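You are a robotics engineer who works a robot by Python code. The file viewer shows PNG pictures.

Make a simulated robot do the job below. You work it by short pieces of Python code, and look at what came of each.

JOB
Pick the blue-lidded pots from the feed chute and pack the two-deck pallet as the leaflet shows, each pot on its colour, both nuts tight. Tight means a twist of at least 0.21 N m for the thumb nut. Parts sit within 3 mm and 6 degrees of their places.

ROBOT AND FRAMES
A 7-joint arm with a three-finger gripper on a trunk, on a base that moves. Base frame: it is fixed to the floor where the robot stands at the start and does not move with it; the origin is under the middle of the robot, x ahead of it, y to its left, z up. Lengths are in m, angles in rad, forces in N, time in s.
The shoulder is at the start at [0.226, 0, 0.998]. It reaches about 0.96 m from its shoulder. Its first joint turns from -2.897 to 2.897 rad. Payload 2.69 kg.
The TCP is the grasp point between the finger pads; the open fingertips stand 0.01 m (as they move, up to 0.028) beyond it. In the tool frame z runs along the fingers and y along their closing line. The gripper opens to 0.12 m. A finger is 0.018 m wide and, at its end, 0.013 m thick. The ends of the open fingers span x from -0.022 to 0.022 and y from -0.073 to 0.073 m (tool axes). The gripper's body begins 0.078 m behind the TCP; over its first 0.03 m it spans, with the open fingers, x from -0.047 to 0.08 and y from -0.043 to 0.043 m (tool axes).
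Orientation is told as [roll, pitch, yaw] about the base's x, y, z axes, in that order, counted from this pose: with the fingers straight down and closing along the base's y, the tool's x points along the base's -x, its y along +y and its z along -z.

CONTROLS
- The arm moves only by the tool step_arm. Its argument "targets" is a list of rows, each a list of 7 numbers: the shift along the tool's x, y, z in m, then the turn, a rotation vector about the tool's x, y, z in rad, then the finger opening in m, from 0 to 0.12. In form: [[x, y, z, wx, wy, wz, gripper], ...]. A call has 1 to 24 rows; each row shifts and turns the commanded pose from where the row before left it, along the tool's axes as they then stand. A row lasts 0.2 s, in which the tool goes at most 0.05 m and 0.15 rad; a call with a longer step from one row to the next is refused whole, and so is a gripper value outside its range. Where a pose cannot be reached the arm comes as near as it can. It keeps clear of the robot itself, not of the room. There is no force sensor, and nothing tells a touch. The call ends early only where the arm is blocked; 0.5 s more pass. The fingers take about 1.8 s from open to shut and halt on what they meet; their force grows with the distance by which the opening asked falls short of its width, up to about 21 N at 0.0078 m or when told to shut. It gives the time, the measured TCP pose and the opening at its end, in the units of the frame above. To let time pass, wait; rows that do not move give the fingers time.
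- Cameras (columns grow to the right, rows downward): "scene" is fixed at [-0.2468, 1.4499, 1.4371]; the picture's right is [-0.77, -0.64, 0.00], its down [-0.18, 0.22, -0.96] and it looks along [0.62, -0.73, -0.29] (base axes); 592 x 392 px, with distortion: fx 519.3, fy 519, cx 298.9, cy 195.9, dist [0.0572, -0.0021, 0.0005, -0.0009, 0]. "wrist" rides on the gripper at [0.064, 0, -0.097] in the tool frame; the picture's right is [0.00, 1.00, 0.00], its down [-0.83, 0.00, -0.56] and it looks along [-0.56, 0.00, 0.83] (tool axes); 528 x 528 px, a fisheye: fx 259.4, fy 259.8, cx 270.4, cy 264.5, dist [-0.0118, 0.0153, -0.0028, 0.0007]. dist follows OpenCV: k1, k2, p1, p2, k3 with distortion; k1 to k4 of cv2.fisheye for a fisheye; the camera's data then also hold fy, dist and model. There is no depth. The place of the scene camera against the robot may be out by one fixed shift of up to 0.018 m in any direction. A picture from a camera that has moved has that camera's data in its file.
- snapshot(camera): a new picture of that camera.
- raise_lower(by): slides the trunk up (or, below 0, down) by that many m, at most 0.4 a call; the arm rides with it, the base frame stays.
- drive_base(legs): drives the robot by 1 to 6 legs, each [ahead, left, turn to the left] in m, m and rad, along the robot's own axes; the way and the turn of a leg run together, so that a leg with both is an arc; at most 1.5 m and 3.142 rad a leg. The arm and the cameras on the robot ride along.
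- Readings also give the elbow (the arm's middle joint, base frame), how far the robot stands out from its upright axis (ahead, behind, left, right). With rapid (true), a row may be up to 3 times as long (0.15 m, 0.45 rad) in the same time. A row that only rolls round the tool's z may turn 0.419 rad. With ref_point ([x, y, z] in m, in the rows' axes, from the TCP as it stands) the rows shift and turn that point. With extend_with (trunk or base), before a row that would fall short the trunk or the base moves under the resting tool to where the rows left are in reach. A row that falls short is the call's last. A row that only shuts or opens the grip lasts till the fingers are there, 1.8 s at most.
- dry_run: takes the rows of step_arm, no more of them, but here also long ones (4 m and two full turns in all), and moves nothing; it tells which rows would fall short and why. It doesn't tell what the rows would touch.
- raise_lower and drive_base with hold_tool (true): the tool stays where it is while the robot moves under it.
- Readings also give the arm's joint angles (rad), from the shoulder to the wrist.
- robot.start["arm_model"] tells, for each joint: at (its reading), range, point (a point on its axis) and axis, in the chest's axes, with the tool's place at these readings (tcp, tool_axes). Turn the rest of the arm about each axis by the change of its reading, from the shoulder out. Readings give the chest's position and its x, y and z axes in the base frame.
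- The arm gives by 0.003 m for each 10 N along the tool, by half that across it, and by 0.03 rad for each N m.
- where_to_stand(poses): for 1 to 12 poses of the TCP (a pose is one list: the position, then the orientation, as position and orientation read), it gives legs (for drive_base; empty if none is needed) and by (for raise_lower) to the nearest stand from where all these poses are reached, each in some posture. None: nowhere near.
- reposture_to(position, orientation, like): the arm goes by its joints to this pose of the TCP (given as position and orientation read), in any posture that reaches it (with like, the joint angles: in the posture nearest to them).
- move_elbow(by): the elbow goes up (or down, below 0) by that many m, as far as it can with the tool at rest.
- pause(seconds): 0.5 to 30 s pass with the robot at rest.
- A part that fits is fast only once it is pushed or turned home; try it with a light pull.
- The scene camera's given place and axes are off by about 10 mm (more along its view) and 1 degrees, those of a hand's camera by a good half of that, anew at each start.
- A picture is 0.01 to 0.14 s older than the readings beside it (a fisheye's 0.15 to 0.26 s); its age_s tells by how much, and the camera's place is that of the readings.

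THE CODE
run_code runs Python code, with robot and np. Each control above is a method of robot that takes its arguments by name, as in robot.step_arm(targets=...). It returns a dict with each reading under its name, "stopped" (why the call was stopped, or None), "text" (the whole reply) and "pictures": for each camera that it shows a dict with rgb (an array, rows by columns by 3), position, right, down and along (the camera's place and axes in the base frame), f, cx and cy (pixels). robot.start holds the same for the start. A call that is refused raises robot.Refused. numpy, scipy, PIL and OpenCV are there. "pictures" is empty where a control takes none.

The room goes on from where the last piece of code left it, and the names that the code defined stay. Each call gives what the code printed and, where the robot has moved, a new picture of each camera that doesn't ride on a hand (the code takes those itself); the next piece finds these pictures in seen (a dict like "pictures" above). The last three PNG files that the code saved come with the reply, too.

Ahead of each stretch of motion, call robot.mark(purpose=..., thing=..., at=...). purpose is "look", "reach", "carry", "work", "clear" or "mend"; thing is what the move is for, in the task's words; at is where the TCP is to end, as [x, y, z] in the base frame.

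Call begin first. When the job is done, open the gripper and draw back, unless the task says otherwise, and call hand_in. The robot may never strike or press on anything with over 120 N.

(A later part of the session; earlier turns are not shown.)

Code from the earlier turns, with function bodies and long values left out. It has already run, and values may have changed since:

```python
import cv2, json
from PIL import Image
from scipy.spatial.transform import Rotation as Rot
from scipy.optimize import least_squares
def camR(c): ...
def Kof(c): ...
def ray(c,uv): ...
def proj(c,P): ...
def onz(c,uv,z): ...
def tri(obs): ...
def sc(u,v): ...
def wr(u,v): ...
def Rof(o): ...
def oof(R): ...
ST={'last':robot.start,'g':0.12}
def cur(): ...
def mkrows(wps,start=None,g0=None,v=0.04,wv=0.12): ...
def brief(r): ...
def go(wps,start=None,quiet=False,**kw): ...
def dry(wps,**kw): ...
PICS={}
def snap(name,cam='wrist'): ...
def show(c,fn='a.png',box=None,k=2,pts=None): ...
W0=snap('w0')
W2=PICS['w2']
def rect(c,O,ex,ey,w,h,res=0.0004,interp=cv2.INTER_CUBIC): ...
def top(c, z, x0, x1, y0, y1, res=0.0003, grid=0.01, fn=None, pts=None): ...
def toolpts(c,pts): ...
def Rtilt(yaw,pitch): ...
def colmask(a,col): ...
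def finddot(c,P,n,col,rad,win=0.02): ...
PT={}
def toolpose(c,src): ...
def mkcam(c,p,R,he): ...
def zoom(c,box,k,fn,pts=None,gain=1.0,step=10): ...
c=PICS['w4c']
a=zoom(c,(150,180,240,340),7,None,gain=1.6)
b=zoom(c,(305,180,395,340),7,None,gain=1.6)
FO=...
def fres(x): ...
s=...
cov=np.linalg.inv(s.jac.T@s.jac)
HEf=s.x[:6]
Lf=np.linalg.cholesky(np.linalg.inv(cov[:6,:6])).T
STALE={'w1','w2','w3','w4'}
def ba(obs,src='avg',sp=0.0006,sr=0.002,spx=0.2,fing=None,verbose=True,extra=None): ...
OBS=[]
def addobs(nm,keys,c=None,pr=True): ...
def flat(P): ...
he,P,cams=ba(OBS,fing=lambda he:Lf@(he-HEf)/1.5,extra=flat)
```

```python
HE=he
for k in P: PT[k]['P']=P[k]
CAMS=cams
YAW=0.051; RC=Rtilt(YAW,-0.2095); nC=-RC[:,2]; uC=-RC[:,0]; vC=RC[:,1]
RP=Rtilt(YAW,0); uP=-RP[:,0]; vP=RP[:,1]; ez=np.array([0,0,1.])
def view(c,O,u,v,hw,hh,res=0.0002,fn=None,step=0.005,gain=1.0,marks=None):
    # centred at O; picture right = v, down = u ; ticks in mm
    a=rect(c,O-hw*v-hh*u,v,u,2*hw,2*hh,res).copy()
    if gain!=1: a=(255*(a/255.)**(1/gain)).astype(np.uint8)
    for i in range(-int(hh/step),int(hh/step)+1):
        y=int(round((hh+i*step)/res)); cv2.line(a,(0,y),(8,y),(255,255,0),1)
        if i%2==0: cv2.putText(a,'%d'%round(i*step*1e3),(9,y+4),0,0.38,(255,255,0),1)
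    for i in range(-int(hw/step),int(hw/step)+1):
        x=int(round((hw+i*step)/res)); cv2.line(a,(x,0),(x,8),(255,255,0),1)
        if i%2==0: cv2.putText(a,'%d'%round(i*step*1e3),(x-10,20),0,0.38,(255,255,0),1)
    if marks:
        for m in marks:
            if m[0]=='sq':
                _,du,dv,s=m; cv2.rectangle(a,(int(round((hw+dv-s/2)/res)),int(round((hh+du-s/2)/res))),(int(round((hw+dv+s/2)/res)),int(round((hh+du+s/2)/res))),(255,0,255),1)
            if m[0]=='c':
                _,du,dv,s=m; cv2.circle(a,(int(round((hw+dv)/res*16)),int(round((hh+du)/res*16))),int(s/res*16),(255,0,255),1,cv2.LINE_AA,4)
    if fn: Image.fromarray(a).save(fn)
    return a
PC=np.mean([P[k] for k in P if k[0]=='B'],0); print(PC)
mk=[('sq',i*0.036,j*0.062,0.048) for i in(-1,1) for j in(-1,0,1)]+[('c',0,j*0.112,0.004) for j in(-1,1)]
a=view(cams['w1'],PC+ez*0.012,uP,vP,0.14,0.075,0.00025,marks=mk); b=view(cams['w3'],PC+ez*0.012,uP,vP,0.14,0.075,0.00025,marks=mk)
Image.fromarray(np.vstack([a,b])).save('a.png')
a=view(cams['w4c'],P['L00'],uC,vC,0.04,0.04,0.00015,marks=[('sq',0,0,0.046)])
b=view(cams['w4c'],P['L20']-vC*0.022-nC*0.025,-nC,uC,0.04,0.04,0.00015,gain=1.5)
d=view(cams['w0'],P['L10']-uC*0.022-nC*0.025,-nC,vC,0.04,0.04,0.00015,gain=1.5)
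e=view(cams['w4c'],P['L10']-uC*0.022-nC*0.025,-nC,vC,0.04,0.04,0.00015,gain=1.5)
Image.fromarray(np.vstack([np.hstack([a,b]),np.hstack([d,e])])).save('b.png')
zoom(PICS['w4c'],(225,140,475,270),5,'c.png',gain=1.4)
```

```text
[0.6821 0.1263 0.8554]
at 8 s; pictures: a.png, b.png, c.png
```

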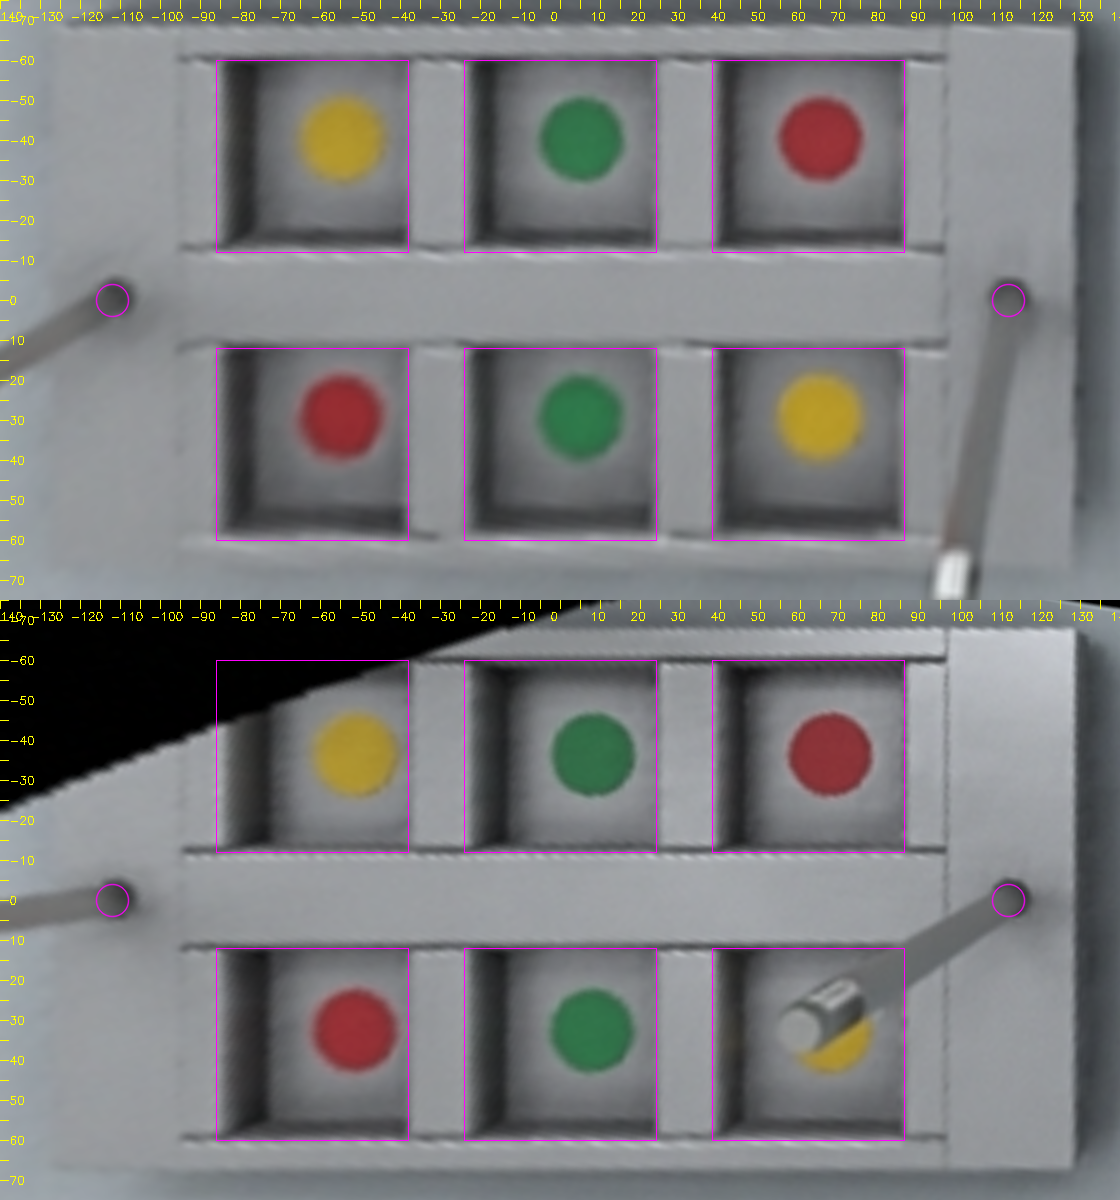

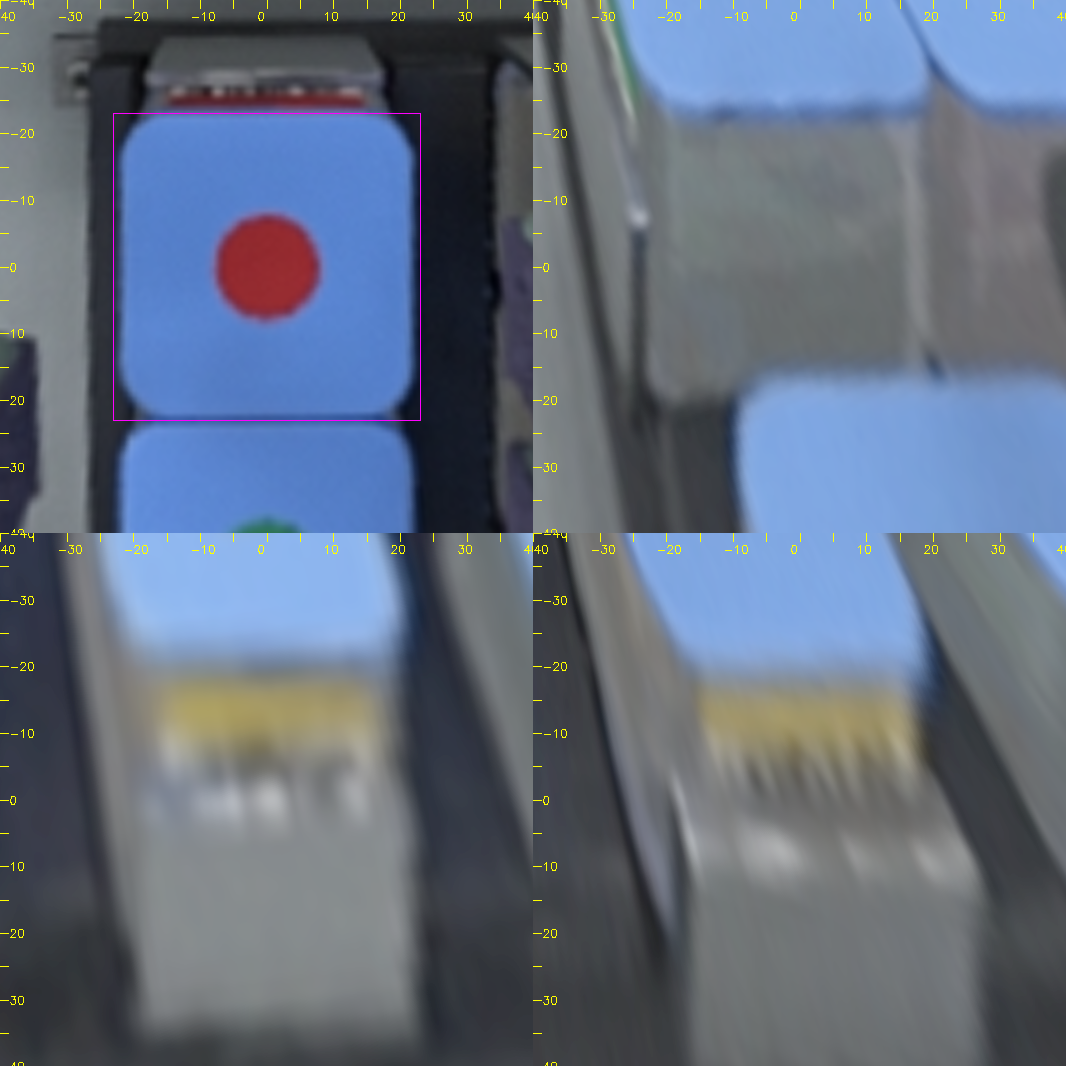

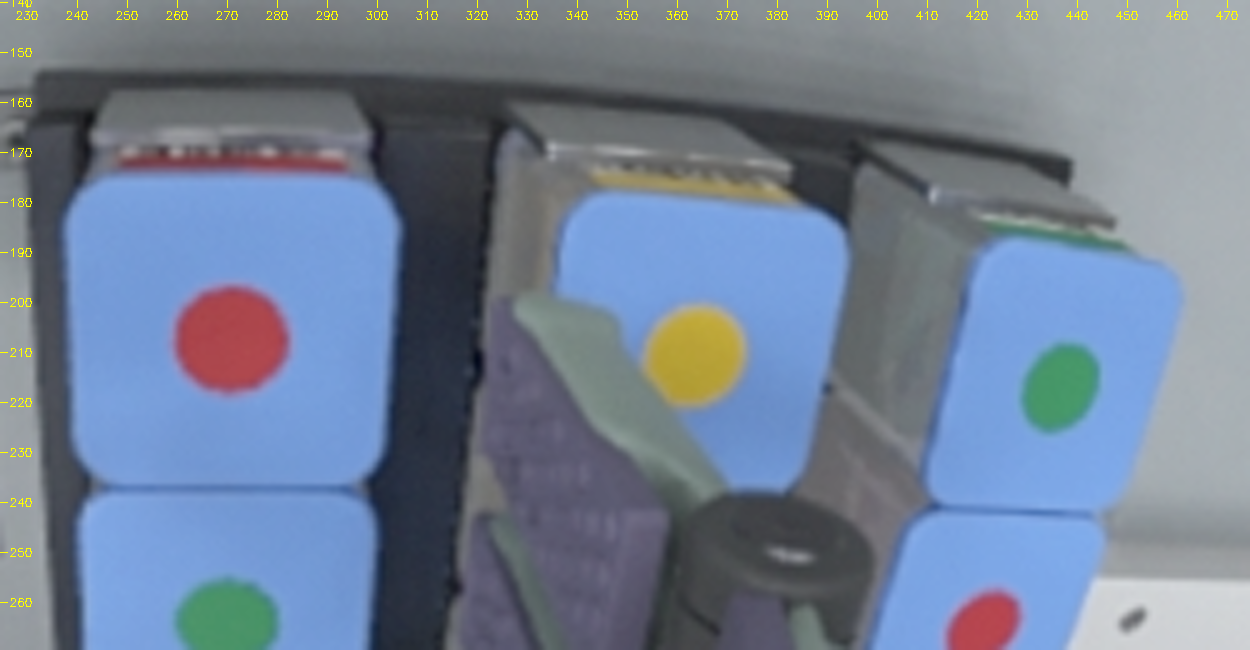

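```python
def locate(c,keys=None,extra=(),pr=True,sp=0.0007,sr=0.0022):
    p,R=toolpose(c,'avg'); cam=mkcam(c,p,R,HE); ob=list(extra); used=[]
    for k in (keys if keys is not None else LM):
        d=PT[k]; f=finddot(cam,d['P'],d['n'],d['col'],d['rad'])
        if f is not None and np.linalg.norm(f[0]-proj(cam,d['P'])[0])<6: ob.append((d['P'],f[0],d.get('sd',0.25))); used.append(k)
    if not ob: return cam
    Pw=np.array([o[0] for o in ob]); U=np.array([o[1] for o in ob]); S=np.array([[o[2]] for o in ob])
    def mk(x): return mkcam(c,p+x[:3],Rot.from_rotvec(x[3:]).as_matrix()@R,HE)
    s=least_squares(lambda x:np.r_[x[:3]/sp,x[3:]/sr,((proj(mk(x),Pw)-U)/S).ravel()],np.zeros(6),x_scale=1e-3,loss='soft_l1',f_scale=2)
    cam=mk(s.x)
    if pr: print('locate',used,'d',np.round(s.x*1e3,1),'rms %.2f'%np.sqrt(np.mean((proj(cam,Pw)-U)**2)),'tcp',cam['tp'],oof(cam['tR']))
    return cam
LM=[k for k in PT]
def look(name,keys=None,wait=0.5,**kw):
    if wait: ST['last']=robot.pause(seconds=wait)
    c=snap(name); CAMS[name]=locate(c,keys,**kw); return CAMS[name]
def send(rows,end,quiet=False,**kw):
    for i in range(0,len(rows),24):
        r=robot.step_arm(targets=rows[i:i+24],**kw); ST['last']=r
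        if r['stopped']: print('STOPPED',r['text']); break
    ST['g']=end[2]; ST['cmd']=end[:2]
    if not quiet:
        brief(r); print('  err mm',np.round((np.array(r['position'])-end[0])*1e3,1),'rot',np.round(Rot.from_matrix(Rof(r['orientation'])@end[1].T).as_rotvec(),4))
    return r
def go(wps,start=None,quiet=False,**kw):
    rows,end=mkrows(wps,start=ST['cmd'] if start is None else start); return send(rows,end,quiet,**kw)
def anchor(cam): ST['cmd']=(cam['tp'].copy(),cam['tR'].copy())
def flow(pts,R1=None,g=None,blend=0.03,v=0.042,v0=0.018,v1=0.012,turn=(0.2,0.85),gat=0.3,start=None):
    """rounded path through pts -> waypoint list"""
    p,R=ST['cmd'] if start is None else start; Q=[p]+[np.array(x,float) for x in pts]; D=[Q[0]]
    bl=blend if np.iterable(blend) else [blend]*len(Q)
    for i in range(1,len(Q)-1):
        a,b,c=Q[i-1],Q[i],Q[i+1]; la,lc=np.linalg.norm(b-a),np.linalg.norm(c-b)
        ra=min(bl[i-1],la*(0.95 if i==1 else 0.5)); rc=min(bl[i-1],lc*(0.95 if i==len(Q)-2 else 0.5))
        A=b+(a-b)*ra/la; C=b+(c-b)*rc/lc
        for t in np.linspace(0,1,15): D.append((1-t)**2*A+2*t*(1-t)*b+t*t*C)
    D.append(Q[-1]); D=np.array(D); s=np.r_[0,np.cumsum(np.linalg.norm(np.diff(D,axis=0),axis=1))]; Ltot=s[-1]
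    R1=R if R1 is None else R1; rv=Rot.from_matrix(R.T@R1).as_rotvec(); ang=np.linalg.norm(rv)
    vv=min(v,0.13*Ltot*(turn[1]-turn[0])/max(ang,1e-6)/1.25)
    for n in range(1,200):
        st=np.array([min(vv,v0+0.014*i,v1+0.014*(n-1-i)) for i in range(n)])
        if st.sum()>=Ltot: break
    ss=np.cumsum(st)*Ltot/st.sum(); out=[]
    for x in ss:
        t=np.clip((x/Ltot-turn[0])/(turn[1]-turn[0]),0,1); t=0.5*t+0.5*t*t*(3-2*t)
        w=dict(p=[np.interp(x,s,D[:,j]) for j in range(3)],R=R@Rot.from_rotvec(rv*t).as_matrix(),v=0.049,wv=0.148)
        if g is not None and x/Ltot>=gat: w['g']=g
        out.append(w)
    return out
anchor(cams['w4c'])
G=P['L00']+nC*0.006
robot.mark(purpose='reach',thing='red pot, front of the right lane',at=list(G))
go(flow([G+nC*0.035,G],RC,turn=(0,0.4),v=0.025,v1=0.008,blend=0.01))
go([dict(g=0.038)])
c=look('g1',['B00','B01','B02','B10','B11','B12','L20','L21']); show(c)
print(ST['last']['opening'])
```

```text
t 9.2 p [0.5981, 0.3775, 0.9328] o [0.001, -0.208, 0.054] open 0.0539 q [0.042, 1.827, -1.361, 1.724, -1.492, 1.751, -1.496] elb [0.5747, 0.0185, 1.0942] stopped None
  err mm [-0.2  0.6 -0.1] rot [0.0009 0.0015 0.0032]
t 10.3 p [0.5986, 0.3771, 0.9329] o [0.001, -0.209, 0.044] open 0.0431 q [0.042, 1.827, -1.361, 1.724, -1.492, 1.751, -1.489] elb [0.5732, 0.0196, 1.0983] stopped None
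  err mm [ 0.3  0.2 -0. ] rot [ 0.001   0.0005 -0.0068]
locate ['B00', 'L20', 'L21'] d [ 0.3 -0.3 -0.5  0.1 -0.4  0.4] rms 0.07 tcp [0.5982 0.3774 0.9323] [ 0.0016 -0.2089  0.0465]
0.0431
at 11 s; pictures: scene, a.png
```

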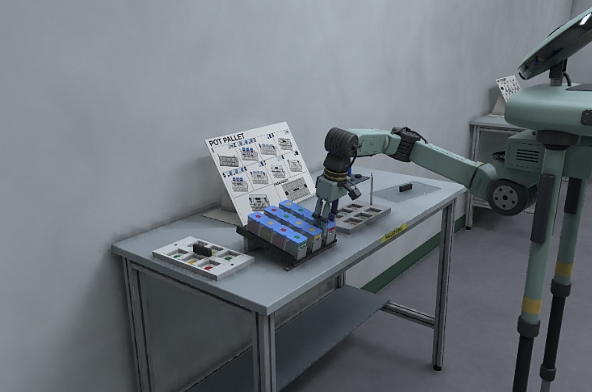

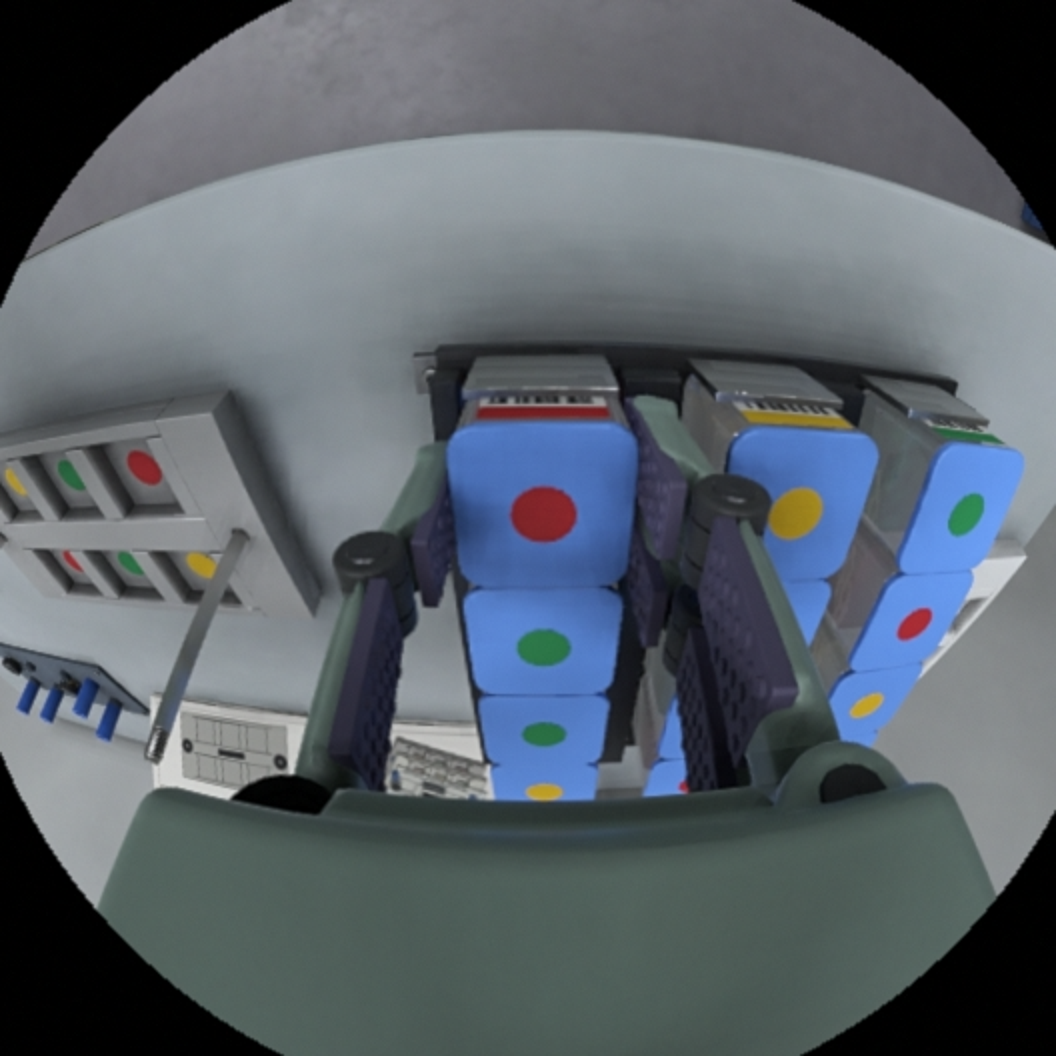

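```python
T=P['B00']
H=np.array([T[0],T[1],0.942])
robot.mark(purpose='carry',thing='red pot to the front red pocket of the base',at=[T[0],T[1],0.912])
go(flow([G+nC*0.085,[0.625,0.2,1.005],H+ez*0.03,H],RP,blend=[0.025,0.03,0.015],turn=(0.22,0.8)))
LM=[k for k in PT if k[0]=='B']
c=look('h1'); show(c)
```

```text
t 13.3 p [0.6414, 0.1881, 0.9415] o [-0.001, -0.002, 0.048] open 0.0431 q [0.552, 1.855, -1.309, 1.848, -1.223, 1.735, -1.829] elb [0.5378, -0.1524, 1.1052] stopped None
  err mm [-1.4  1.5 -0.5] rot [-0.0009 -0.002  -0.003 ]
locate ['B01', 'B02', 'B12'] d [ 1.6 -0.3  0.3 -0.6 -0.8  0.2] rms 0.10 tcp [0.6431 0.1879 0.9417] [-0.0023 -0.0009  0.051 ]
at 14 s; pictures: scene, a.png
```

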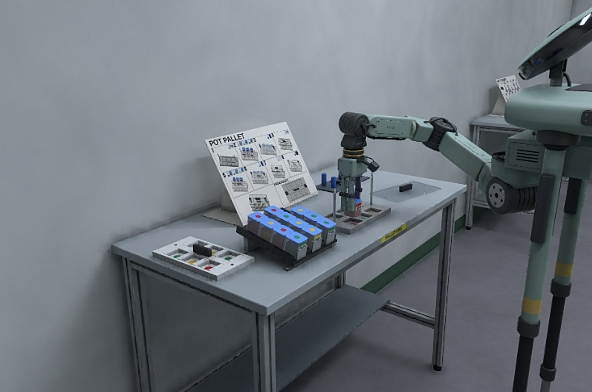

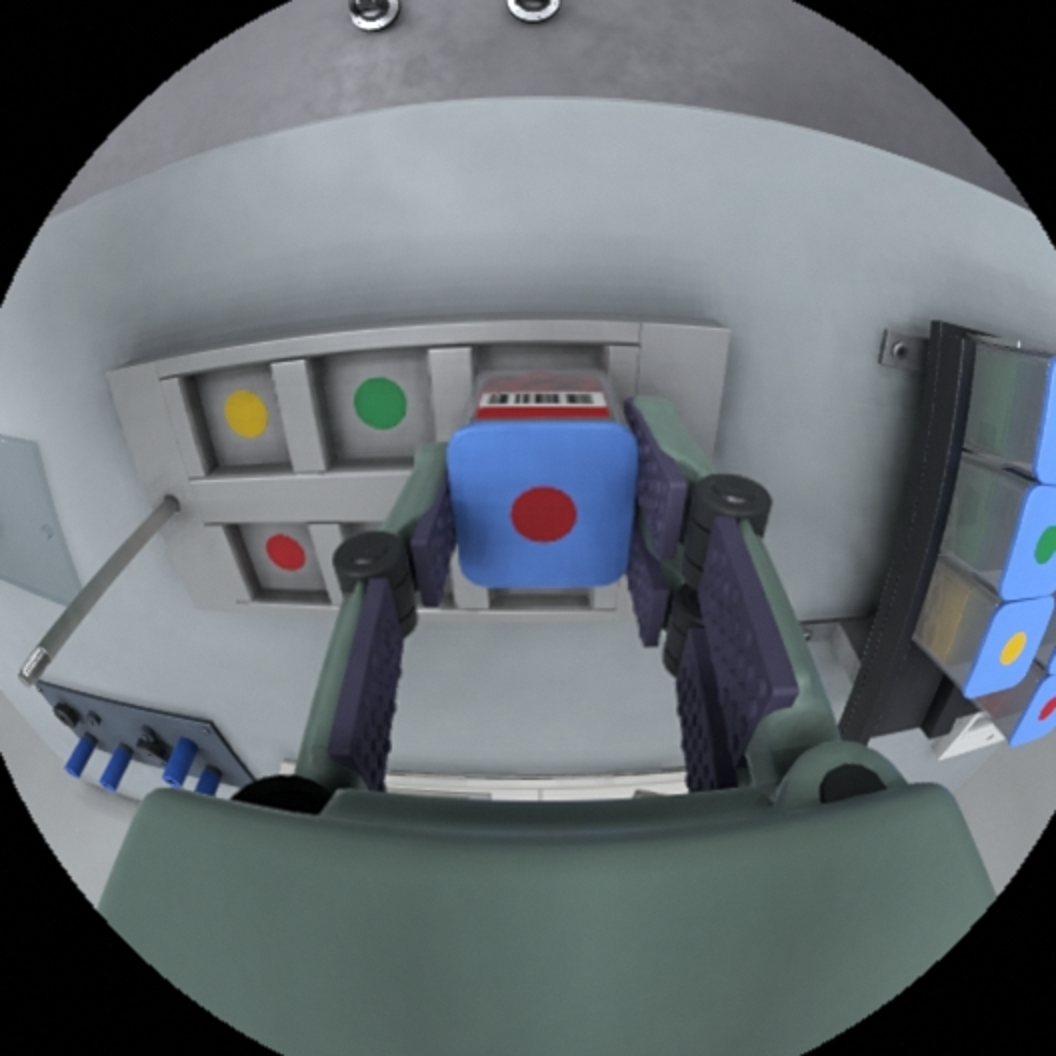

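```python
addobs('g1',[k for k in PT if k[0]=='B' or k[1]!='0'],CAMS['g1']); addobs('h1',[k for k in PT if k[0]=='B' and k!='B00'],CAMS['h1'])
addobs('g1',['L00','L01','L02'],CAMS['g1'])
he,P,cams=ba(OBS,fing=lambda he:Lf@(he-HEf)/1.5,extra=flat); HE=he; CAMS.update(cams)
for k in P: PT[k]['P']=P[k]
for k in sorted(P): print(k,P[k])
PC=np.mean([P[k] for k in P if k[0]=='B'],0)
c=CAMS['g1']; print('dot in tool',(P['L00']-c['tp'])@c['tR'])
def inhand(c,col,zt=0.006):
    R=c['tR']; f=finddot(c,c['tp']+R[:,2]*zt,-R[:,2],col,0.0078)
    r=ray(c,f[0])[0]@R; o=(c['position']-c['tp'])@R; t=(zt-o[2])/r[2]; return o+t*r,f[1]
c=CAMS['h1']; d,r_=inhand(c,'r'); print(d,r_); R=c['tR']; lidc=c['tp']+R@d
a=view(c,lidc,-R[:,0],R[:,1],0.035,0.035,0.000125,marks=[('sq',0,0,0.046)])
b=view(c,lidc+R[:,0]*0.023+R[:,2]*0.03,R[:,2],R[:,1],0.035,0.035,0.000125,gain=1.2)
Image.fromarray(np.hstack([a,b])).save('a.png')
view(c,PC+ez*0.012,uP,vP,0.14,0.075,0.0002,marks=mk,fn='b.png')
```

```text
g1 L10[-0.4 -0.5] L20[0.  0.1] L21[ 0.  -0.1] L22[-0.   0.1] B00[-0. -0.]
h1 B01[-0.  -0.1] B02[-0.  -0.2] B12[0.1 0.1]
g1 L00[ 0.5 -0.4] L01[-0.1 -0.2] L02[-0.2 -0.1]
avg cost 7.9 n 80 he [ 0.0027 -0.0006 -0.0032 -0.0027 -0.0022  0.0045] sd [0.001  0.0003 0.0018 0.002  0.0028 0.0019]
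   g1 [-0.1 -0.3 -0.1  0.2  0.6  0. ]
   h1 [ 0.5  0.2  0.1 -0.  -0.4 -0. ]
   w0 [-0.   0.4 -0.1  1.1  0.5  0.6]
   w1 [ 0.1 -0.7 -0.7 -1.3  2.6 -2.2]
   w3 [  3.   -2.5  -0.7   0.6 -12.4   1.7]
   w4c [-0.3 -0.1  0.1 -0.3 -0.1 -0.6]
B00 [0.6406 0.1872 0.8574]
B01 [0.6436 0.1254 0.8573]
B02 [0.6467 0.0636 0.8574]
B10 [0.7123 0.1906 0.8574]
B11 [0.7154 0.1289 0.8573]
B12 [0.7183 0.0671 0.8574]
L00 [0.5981 0.3771 0.9284]
L01 [0.6428 0.3791 0.9381]
L02 [0.6875 0.3813 0.9476]
L03 [0.7324 0.3835 0.9571]
L10 [0.5948 0.4427 0.9284]
L11 [0.6395 0.4448 0.9383]
L12 [0.6843 0.4472 0.9475]
L13 [0.729  0.4492 0.9573]
L20 [0.5914 0.5087 0.9285]
L21 [0.6362 0.5108 0.9381]
L22 [0.6809 0.5129 0.9478]
L23 [0.7257 0.515  0.9573]
dot in tool [ 0.0007 -0.0003  0.0042]
[-0.0005 -0.0002  0.006 ] 0.007672148600822756
at 14 s; pictures: a.png, b.png
```

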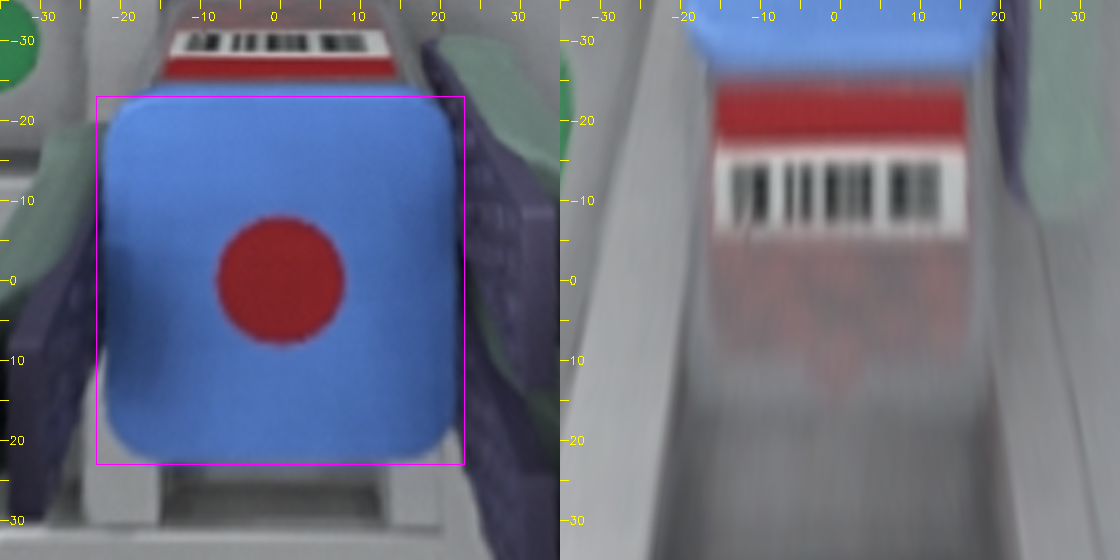

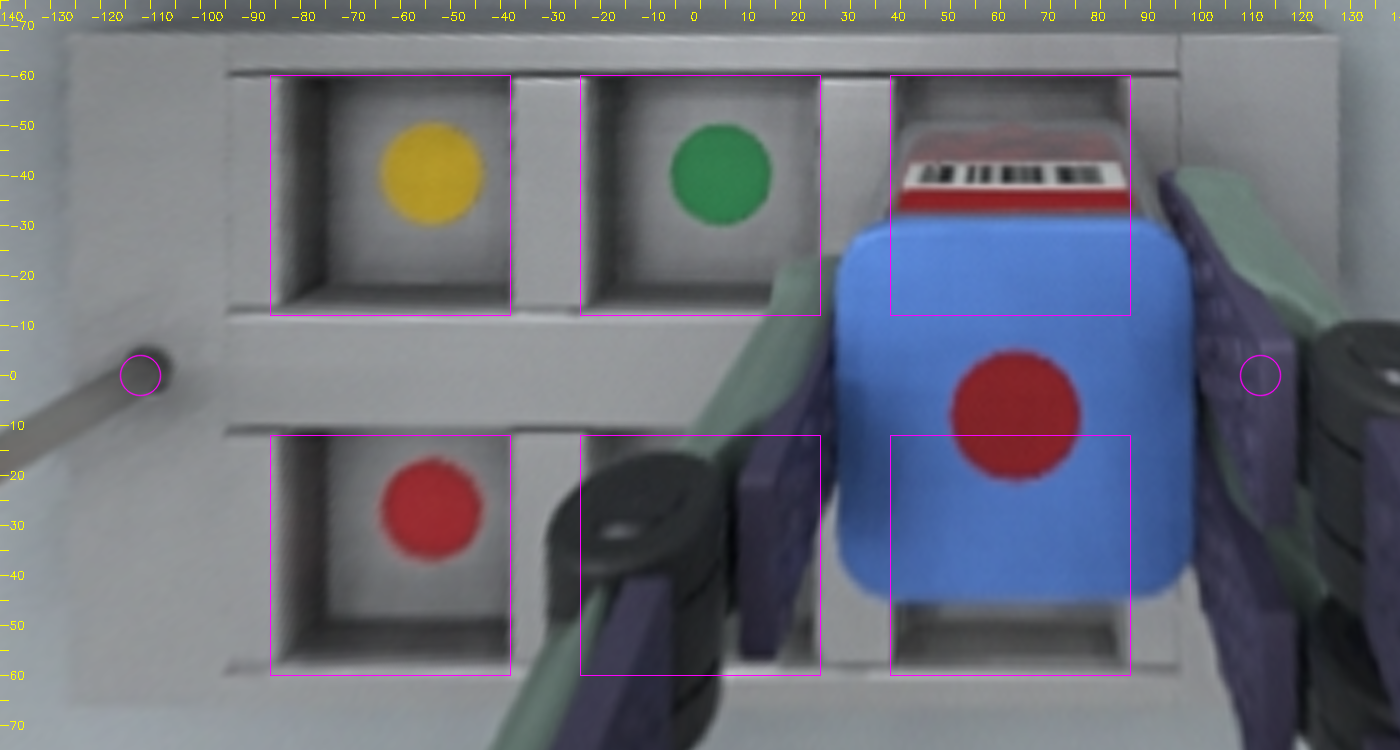

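```python
anchor(CAMS['h1'])
T=P['B00']; d=inhand(CAMS['h1'],'r',0.0042)[0]; print(d)
F=T+ez*0.045-RP@d; print(F)
go([dict(p=F+ez*0.022,R=RP),dict(p=F+ez*0.013),dict(p=F+ez*0.007),dict(p=F,n=2)])
c=look('p1'); print(inhand(c,'r',0.0042)); show(c)
```

```text
[ 0.0007 -0.0002  0.0042]
[0.6412 0.1874 0.9066]
t 14.9 p [0.6411, 0.1872, 0.9128] o [0.0, -0.003, 0.048] open 0.0431 q [0.562, 1.817, -1.353, 1.887, -1.269, 1.695, -1.819] elb [0.5375, -0.1549, 1.0921] stopped None
  err mm [-0.1 -0.2  6.2] rot [ 0.0001 -0.003  -0.003 ]
locate ['B01', 'B02', 'B12'] d [ 0.2  0.1  0.   0.1 -0.1 -0.8] rms 0.06 tcp [0.6416 0.1873 0.9118] [ 0.0012 -0.0042  0.0505]
(array([ 0.0006, -0.0002,  0.0042]), np.float64(0.007550871924039011))
at 15 s; pictures: scene, a.png
```

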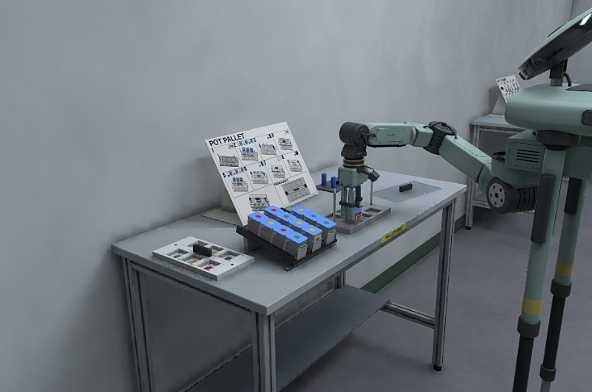

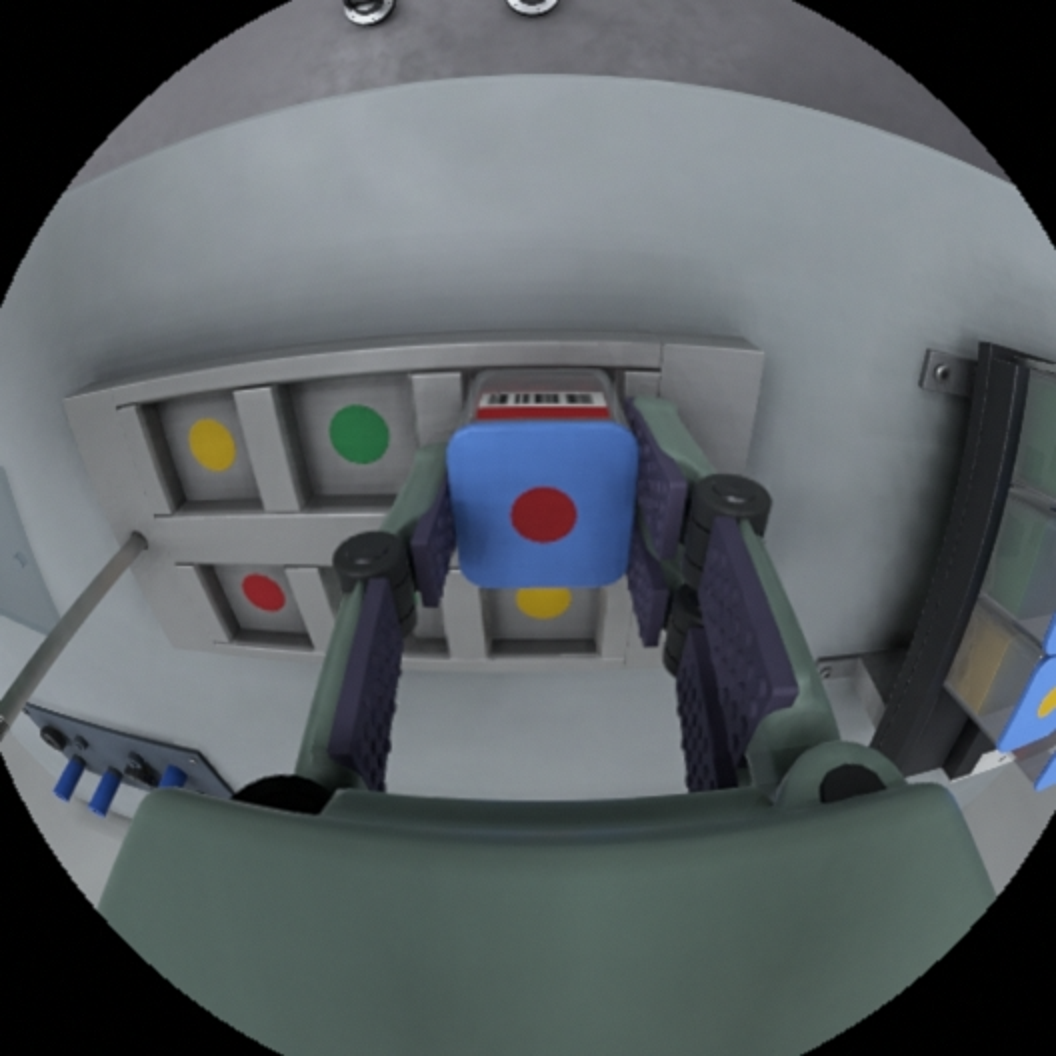

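```python
HP=0.050
FRONT=[P['L00'].copy(),P['L10'].copy(),P['L20'].copy()]
STEP=(P['L03']-P['L00']+P['L13']-P['L10']+P['L23']-P['L20'])/9
LANES=[list('ggy'),list('yygr'),list('gryr')]
def lanekeys():
    ks=[]
    for l in range(3):
        if len(LANES[l])==4: ks+=['L%d%d'%(l,k) for k in range(4)]
    return ks
BK=['B00','B01','B02','B10','B11','B12']; BK.remove('B00')
COL=dict(r='red',g='green',y='yellow')
def release_and_reach(l,zsafe,via=None):
    p,R=ST['cmd']; z=max(ST['last']['position'][2]-0.0005,p[2]); p=np.array([p[0],p[1],z])
    robot.mark(purpose='clear',thing='pot in its pocket',at=list(p+ez*0.04))
    go([dict(p=p,g=0.049),dict(g=0.049)],quiet=True)
    if l is None: return
    pre=FRONT[l]+nC*0.055
    robot.mark(purpose='reach',thing=COL[LANES[l][0]]+' pot at the front of the chute',at=list(FRONT[l]+nC*0.0045))
    pts=[[p[0],p[1],zsafe]]+(via or [])+[pre+nC*0.025,pre]
    go(flow(pts,RC,g=0.054,blend=0.03,turn=(0.25,0.85),gat=0.25))
def seepot(l,name):
    c=look(name,BK+lanekeys())
    f=finddot(c,FRONT[l],nC,LANES[l][0],0.0076)
    r=ray(c,f[0])[0]; Q=c['position']+r*((FRONT[l]-c['position'])@nC)/(r@nC)
    print('front pot off (u,v) mm',np.round([(Q-FRONT[l])@uC*1e3,(Q-FRONT[l])@vC*1e3],1),'r',f[1])
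    return c,Q
release_and_reach(0,1.01,[[0.615,0.25,1.02]])
c,Q=seepot(0,'a2'); show(c)
```

```text
t 18.7 p [0.5884, 0.3746, 0.9832] o [-0.001, -0.207, 0.047] open 0.0545 q [0.056, 2.005, -1.388, 1.681, -1.325, 1.703, -1.522] elb [0.5514, 0.0174, 1.1557] stopped None
  err mm [ 1.8 -1.9  1. ] rot [-0.0011  0.0024 -0.0042]
locate ['B02', 'B10', 'L10', 'L13', 'L20', 'L21'] d [-0.3  0.8  0.3  1.1 -0.6  0.3] rms 0.08 tcp [0.5873 0.3754 0.9822] [-0.0005 -0.2076  0.0501]
front pot off (u,v) mm [ 0.  -1.5] r 0.00739325189990714
at 19 s; pictures: scene, a.png
```

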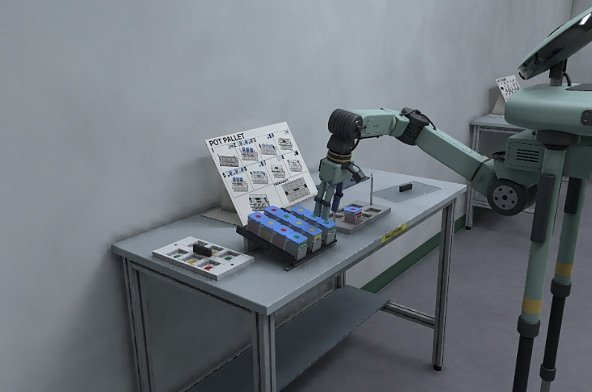

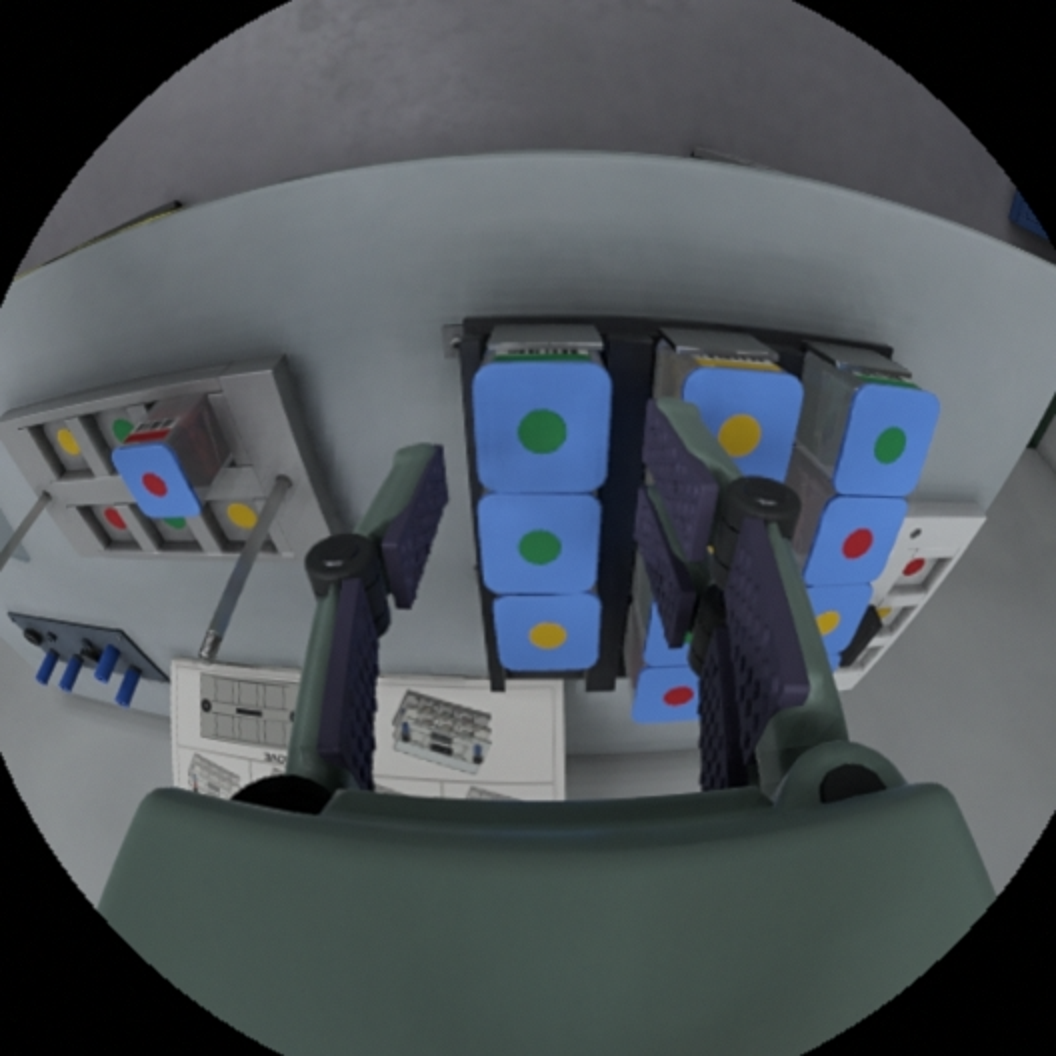

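```python
def checkpot(c,T,col):
    Pp=T+ez*HP; f=finddot(c,Pp,ez,col,0.0076)
    if f is None: return None
    Q=onz(c,f[0],Pp[2])[0]; return np.round([(Q-Pp)@uP*1e3,(Q-Pp)@vP*1e3],1)
print('red pot offset',checkpot(c,P['B00'],'r'))
RODS=[PC+vP*0.112,PC-vP*0.112]; RODTOP=0.979
def pick_and_hover(l,Q,c,T,what,name,over,keys):
    anchor(c); col=LANES[l][0]
    G=Q+nC*0.0045
    robot.mark(purpose='reach',thing=COL[col]+' pot at the front of the chute',at=list(G))
    go(flow([G+nC*0.032,G],RC,turn=(0,0.35),v=0.025,v1=0.008,blend=0.008),quiet=True)
    r=go([dict(g=0.038)]); assert 0.041<r['opening']<0.0455
    LANES[l].pop(0)
    F=T+ez*(HP+0.0045); H=F+ez*0.026
    robot.mark(purpose='carry',thing=COL[col]+' pot to '+what,at=list(F))
    if over: pts=[G+nC*0.09,[0.5*(0.58+T[0]),0.30,1.05],[T[0],T[1],1.05],H]; bl=[0.025,0.04,0.022]
    else: pts=[G+nC*0.085,[0.615,max(T[1]+0.02,0.2),1.005],[T[0],T[1],0.99],H]; bl=[0.025,0.03,0.015]
    go(flow(pts,RP,blend=bl,turn=(0.22,0.8)))
    c=look(name,keys); d,r_=inhand(c,col,0.0045); print('in hand',d,r_)
    return c,d
c,d=pick_and_hover(0,Q,c,P['B11'],'the back green pocket of the base','h2',True,BK)
show(c)
```

```text
red pot offset [ 0.9 -0.6]
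t 21.4 p [0.5976, 0.3753, 0.9337] o [0.003, -0.213, 0.046] open 0.0432 q [0.066, 1.946, -1.454, 1.735, -1.393, 1.632, -1.499] elb [0.5615, 0.0133, 1.1329] stopped None
  err mm [ 0.4 -0.2  0.9] rot [ 0.0031 -0.0034 -0.0044]
t 24.6 p [0.7144, 0.1281, 0.9396] o [0.003, -0.006, 0.047] open 0.0432 q [0.62, 1.824, -1.34, 1.679, -1.293, 1.759, -2.073] elb [0.5294, -0.1731, 1.0948] stopped None
  err mm [-1.  -0.8  1.8] rot [ 0.0033 -0.0058 -0.004 ]
locate ['B01', 'B02', 'B10', 'B12'] d [-0.   0.4 -0.7  0.2 -0.1 -1.9] rms 0.14 tcp [0.7142 0.129  0.9387] [ 0.0036 -0.0052  0.0478]
in hand [-0.0007 -0.0002  0.0045] 0.0074267581809243826
at 25 s; pictures: scene, a.png
```

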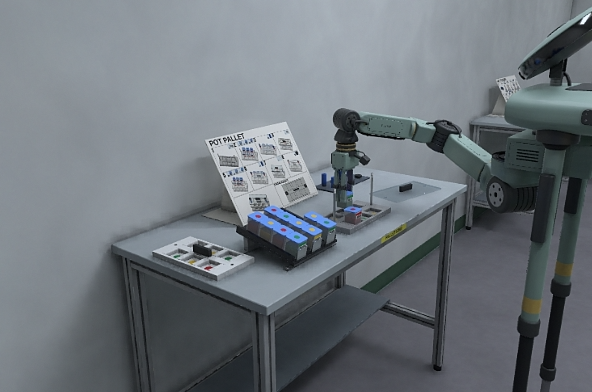

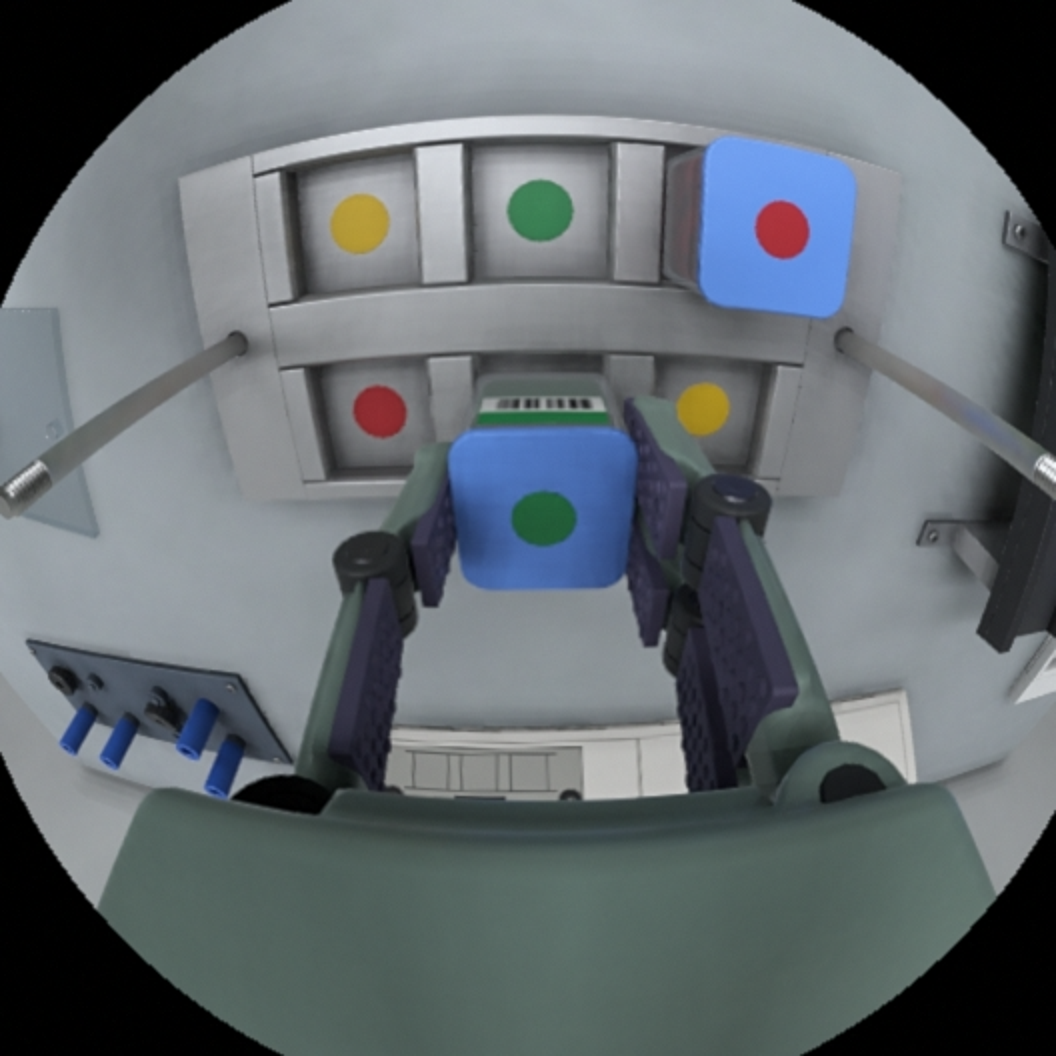

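```python
from scipy.ndimage import gaussian_filter1d
def potedges(c):
    a=c['rgb'][:,259:285].astype(float).mean(1); out=[]
    blue=a[:,2]-0.5*(a[:,0]+a[:,1]); lum=a.min(1)
    def peak(sig,lo,hi):
        g=np.gradient(gaussian_filter1d(sig,0.7)); i=lo+np.argmax(g[lo:hi]); y0,y1,y2=g[i-1:i+2]
        return i+0.5*(y0-y2)/(y0-2*y1+y2)
    fe=peak(blue,198,226); be=peak(-blue,282,304)
    wl=peak(-lum,int(fe)-10,int(fe)-4)      # white -> colour stripe
    wb=peak(lum,int(wl)-10,int(wl)-5)       # lower edge of label
    return np.array([wb,wl,fe,be])
def toolcam(): return mkcam(W0,np.zeros(3),np.eye(3),HE)
def potfeat(c,col):
    f=finddot(c,c['tp']+c['tR'][:,2]*0.0045,-c['tR'][:,2],col,0.0076); return np.r_[potedges(c),f[0][1]],f[0][0]
f1,u1=potfeat(CAMS['h1'],'r'); print(f1,potfeat(CAMS['p1'],'r'),potfeat(CAMS['h2'],'g'))
tc=toolcam(); MP=[]
for i,v in enumerate(f1):
    r=ray(tc,(272,v))[0]; o=tc['position']
    t=(0.0007+0.0225-o[0])/r[0] if i<3 else (0.0042+(0.0007 if i==3 else 0)-o[2])/r[2]
    MP.append(o+t*r-[0.0007,0,0.0042])
MP=np.array(MP); print(MP)
def potpose(c,col):
    f,u=potfeat(c,col); tc=toolcam()
    def pts(x): return MP@Rot.from_rotvec([0,x[2],0]).as_matrix().T+[x[0],0,x[1]]
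    s=least_squares(lambda x:np.r_[(proj(tc,pts(x))[:,1]-f)/np.array([.4,.4,.35,.4,.15]),(x[0]-0.0003)/0.0015,(x[1]-0.0045)/0.001,x[2]/0.04],[0,0.0045,0],x_scale=1e-3)
    x=s.x; y=inhand(c,col,x[1])[0][1]; bot=np.array([x[0]+np.sin(x[2])*HP,y,x[1]+HP])
    print('pot lid x,z mm',np.round(x[:2]*1e3,1),'tilt %.3f'%x[2],'bottom',np.round(bot*1e3,1),'res',np.round(s.fun[:5],1))
    return bot,x[2]
potpose(CAMS['h1'],'r'); potpose(CAMS['h2'],'g')
a=zoom(CAMS['h1'],(215,170,330,305),5,None); b=zoom(CAMS['h2'],(215,170,330,305),5,None); Image.fromarray(np.hstack([a,b])).save('a.png')
```

```text
[194.7154 203.1882 209.5956 293.3806 257.1923] (array([194.683 , 203.19  , 209.701 , 293.6987, 257.3588]), np.float64(271.38057184973525)) (array([197.1116, 205.6488, 212.8101, 294.3922, 259.2216]), np.float64(271.39241783639363))
[[ 0.0225  0.0004  0.0254]
 [ 0.0225  0.0003  0.0126]
 [ 0.0225  0.0002  0.0043]
 [-0.0232  0.0001  0.0007]
 [-0.0001  0.0001 -0.    ]]
pot lid x,z mm [0.7 4.3] tilt 0.000 bottom [ 0.7 -0.2 54.3] res [ 0.1  0.1  0.1 -0.1 -0.1]
pot lid x,z mm [-1.1  5.1] tilt 0.012 bottom [-0.5 -0.2 55.1] res [-0.4  0.5 -0.7  0.1  0.2]
at 25 s; pictures: a.png
```

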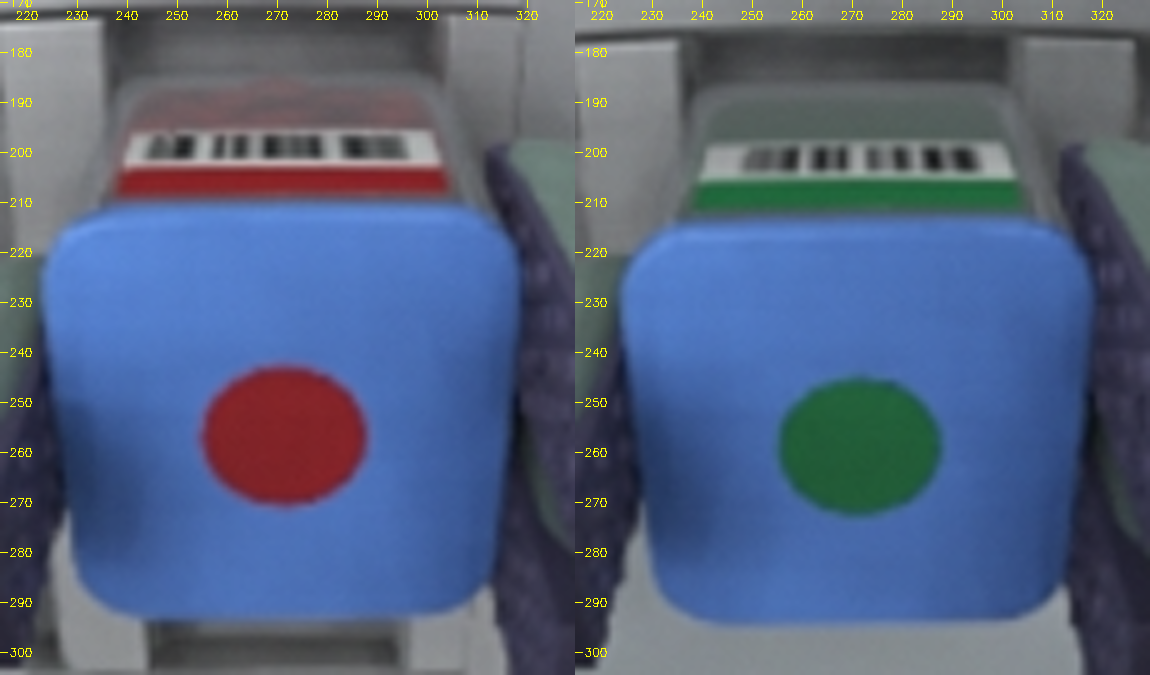

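```python
def setpot(c,T,col):
    bot,tilt=potpose(c,col); anchor(c)
    F=T-RP@bot-ez*0.0008
    go([dict(p=F+ez*0.017,R=RP),dict(p=F+ez*0.011),dict(p=F+ez*0.005),dict(p=F,n=2)])
    dz=ST['last']['position'][2]-F[2]
    return dz<0.0035
ok=setpot(CAMS['h2'],P['B11'],'g'); print(ok)
if ok:
    BK.remove('B11')
    release_and_reach(1,1.04,[[0.64,0.31,1.045]])
    c,Q=seepot(1,'a3'); print('green',checkpot(c,P['B11'],'g'))
else: c=look('p2',BK)
show(c)
```

```text
pot lid x,z mm [-1.1  5.1] tilt 0.012 bottom [-0.5 -0.2 55.1] res [-0.4  0.5 -0.7  0.1  0.2]
t 26.3 p [0.7159, 0.1285, 0.9134] o [0.0, 0.0, 0.046] open 0.0432 q [0.621, 1.791, -1.377, 1.7, -1.325, 1.731, -2.068] elb [0.5334, -0.174, 1.0816] stopped None
  err mm [ 1.  -0.5  1.7] rot [ 0.     0.    -0.005]
True
t 30.5 p [0.5836, 0.4423, 0.9813] o [-0.005, -0.205, 0.047] open 0.0545 q [-0.154, 1.993, -1.464, 1.48, -1.361, 1.719, -1.536] elb [0.546, 0.0865, 1.1476] stopped None
  err mm [ 0.2  0.2 -0.9] rot [-0.0051  0.0043 -0.005 ]
locate ['L10', 'L11', 'L12', 'L13', 'L20', 'L23'] d [ 0.   0.4  0.4  0.9 -1.3 -0.4] rms 0.13 tcp [0.5833 0.4421 0.982 ] [-0.002  -0.205   0.0524]
front pot off (u,v) mm [ 0.2 -0. ] r 0.007291809335695798
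green None
at 31 s; pictures: scene, a.png
```

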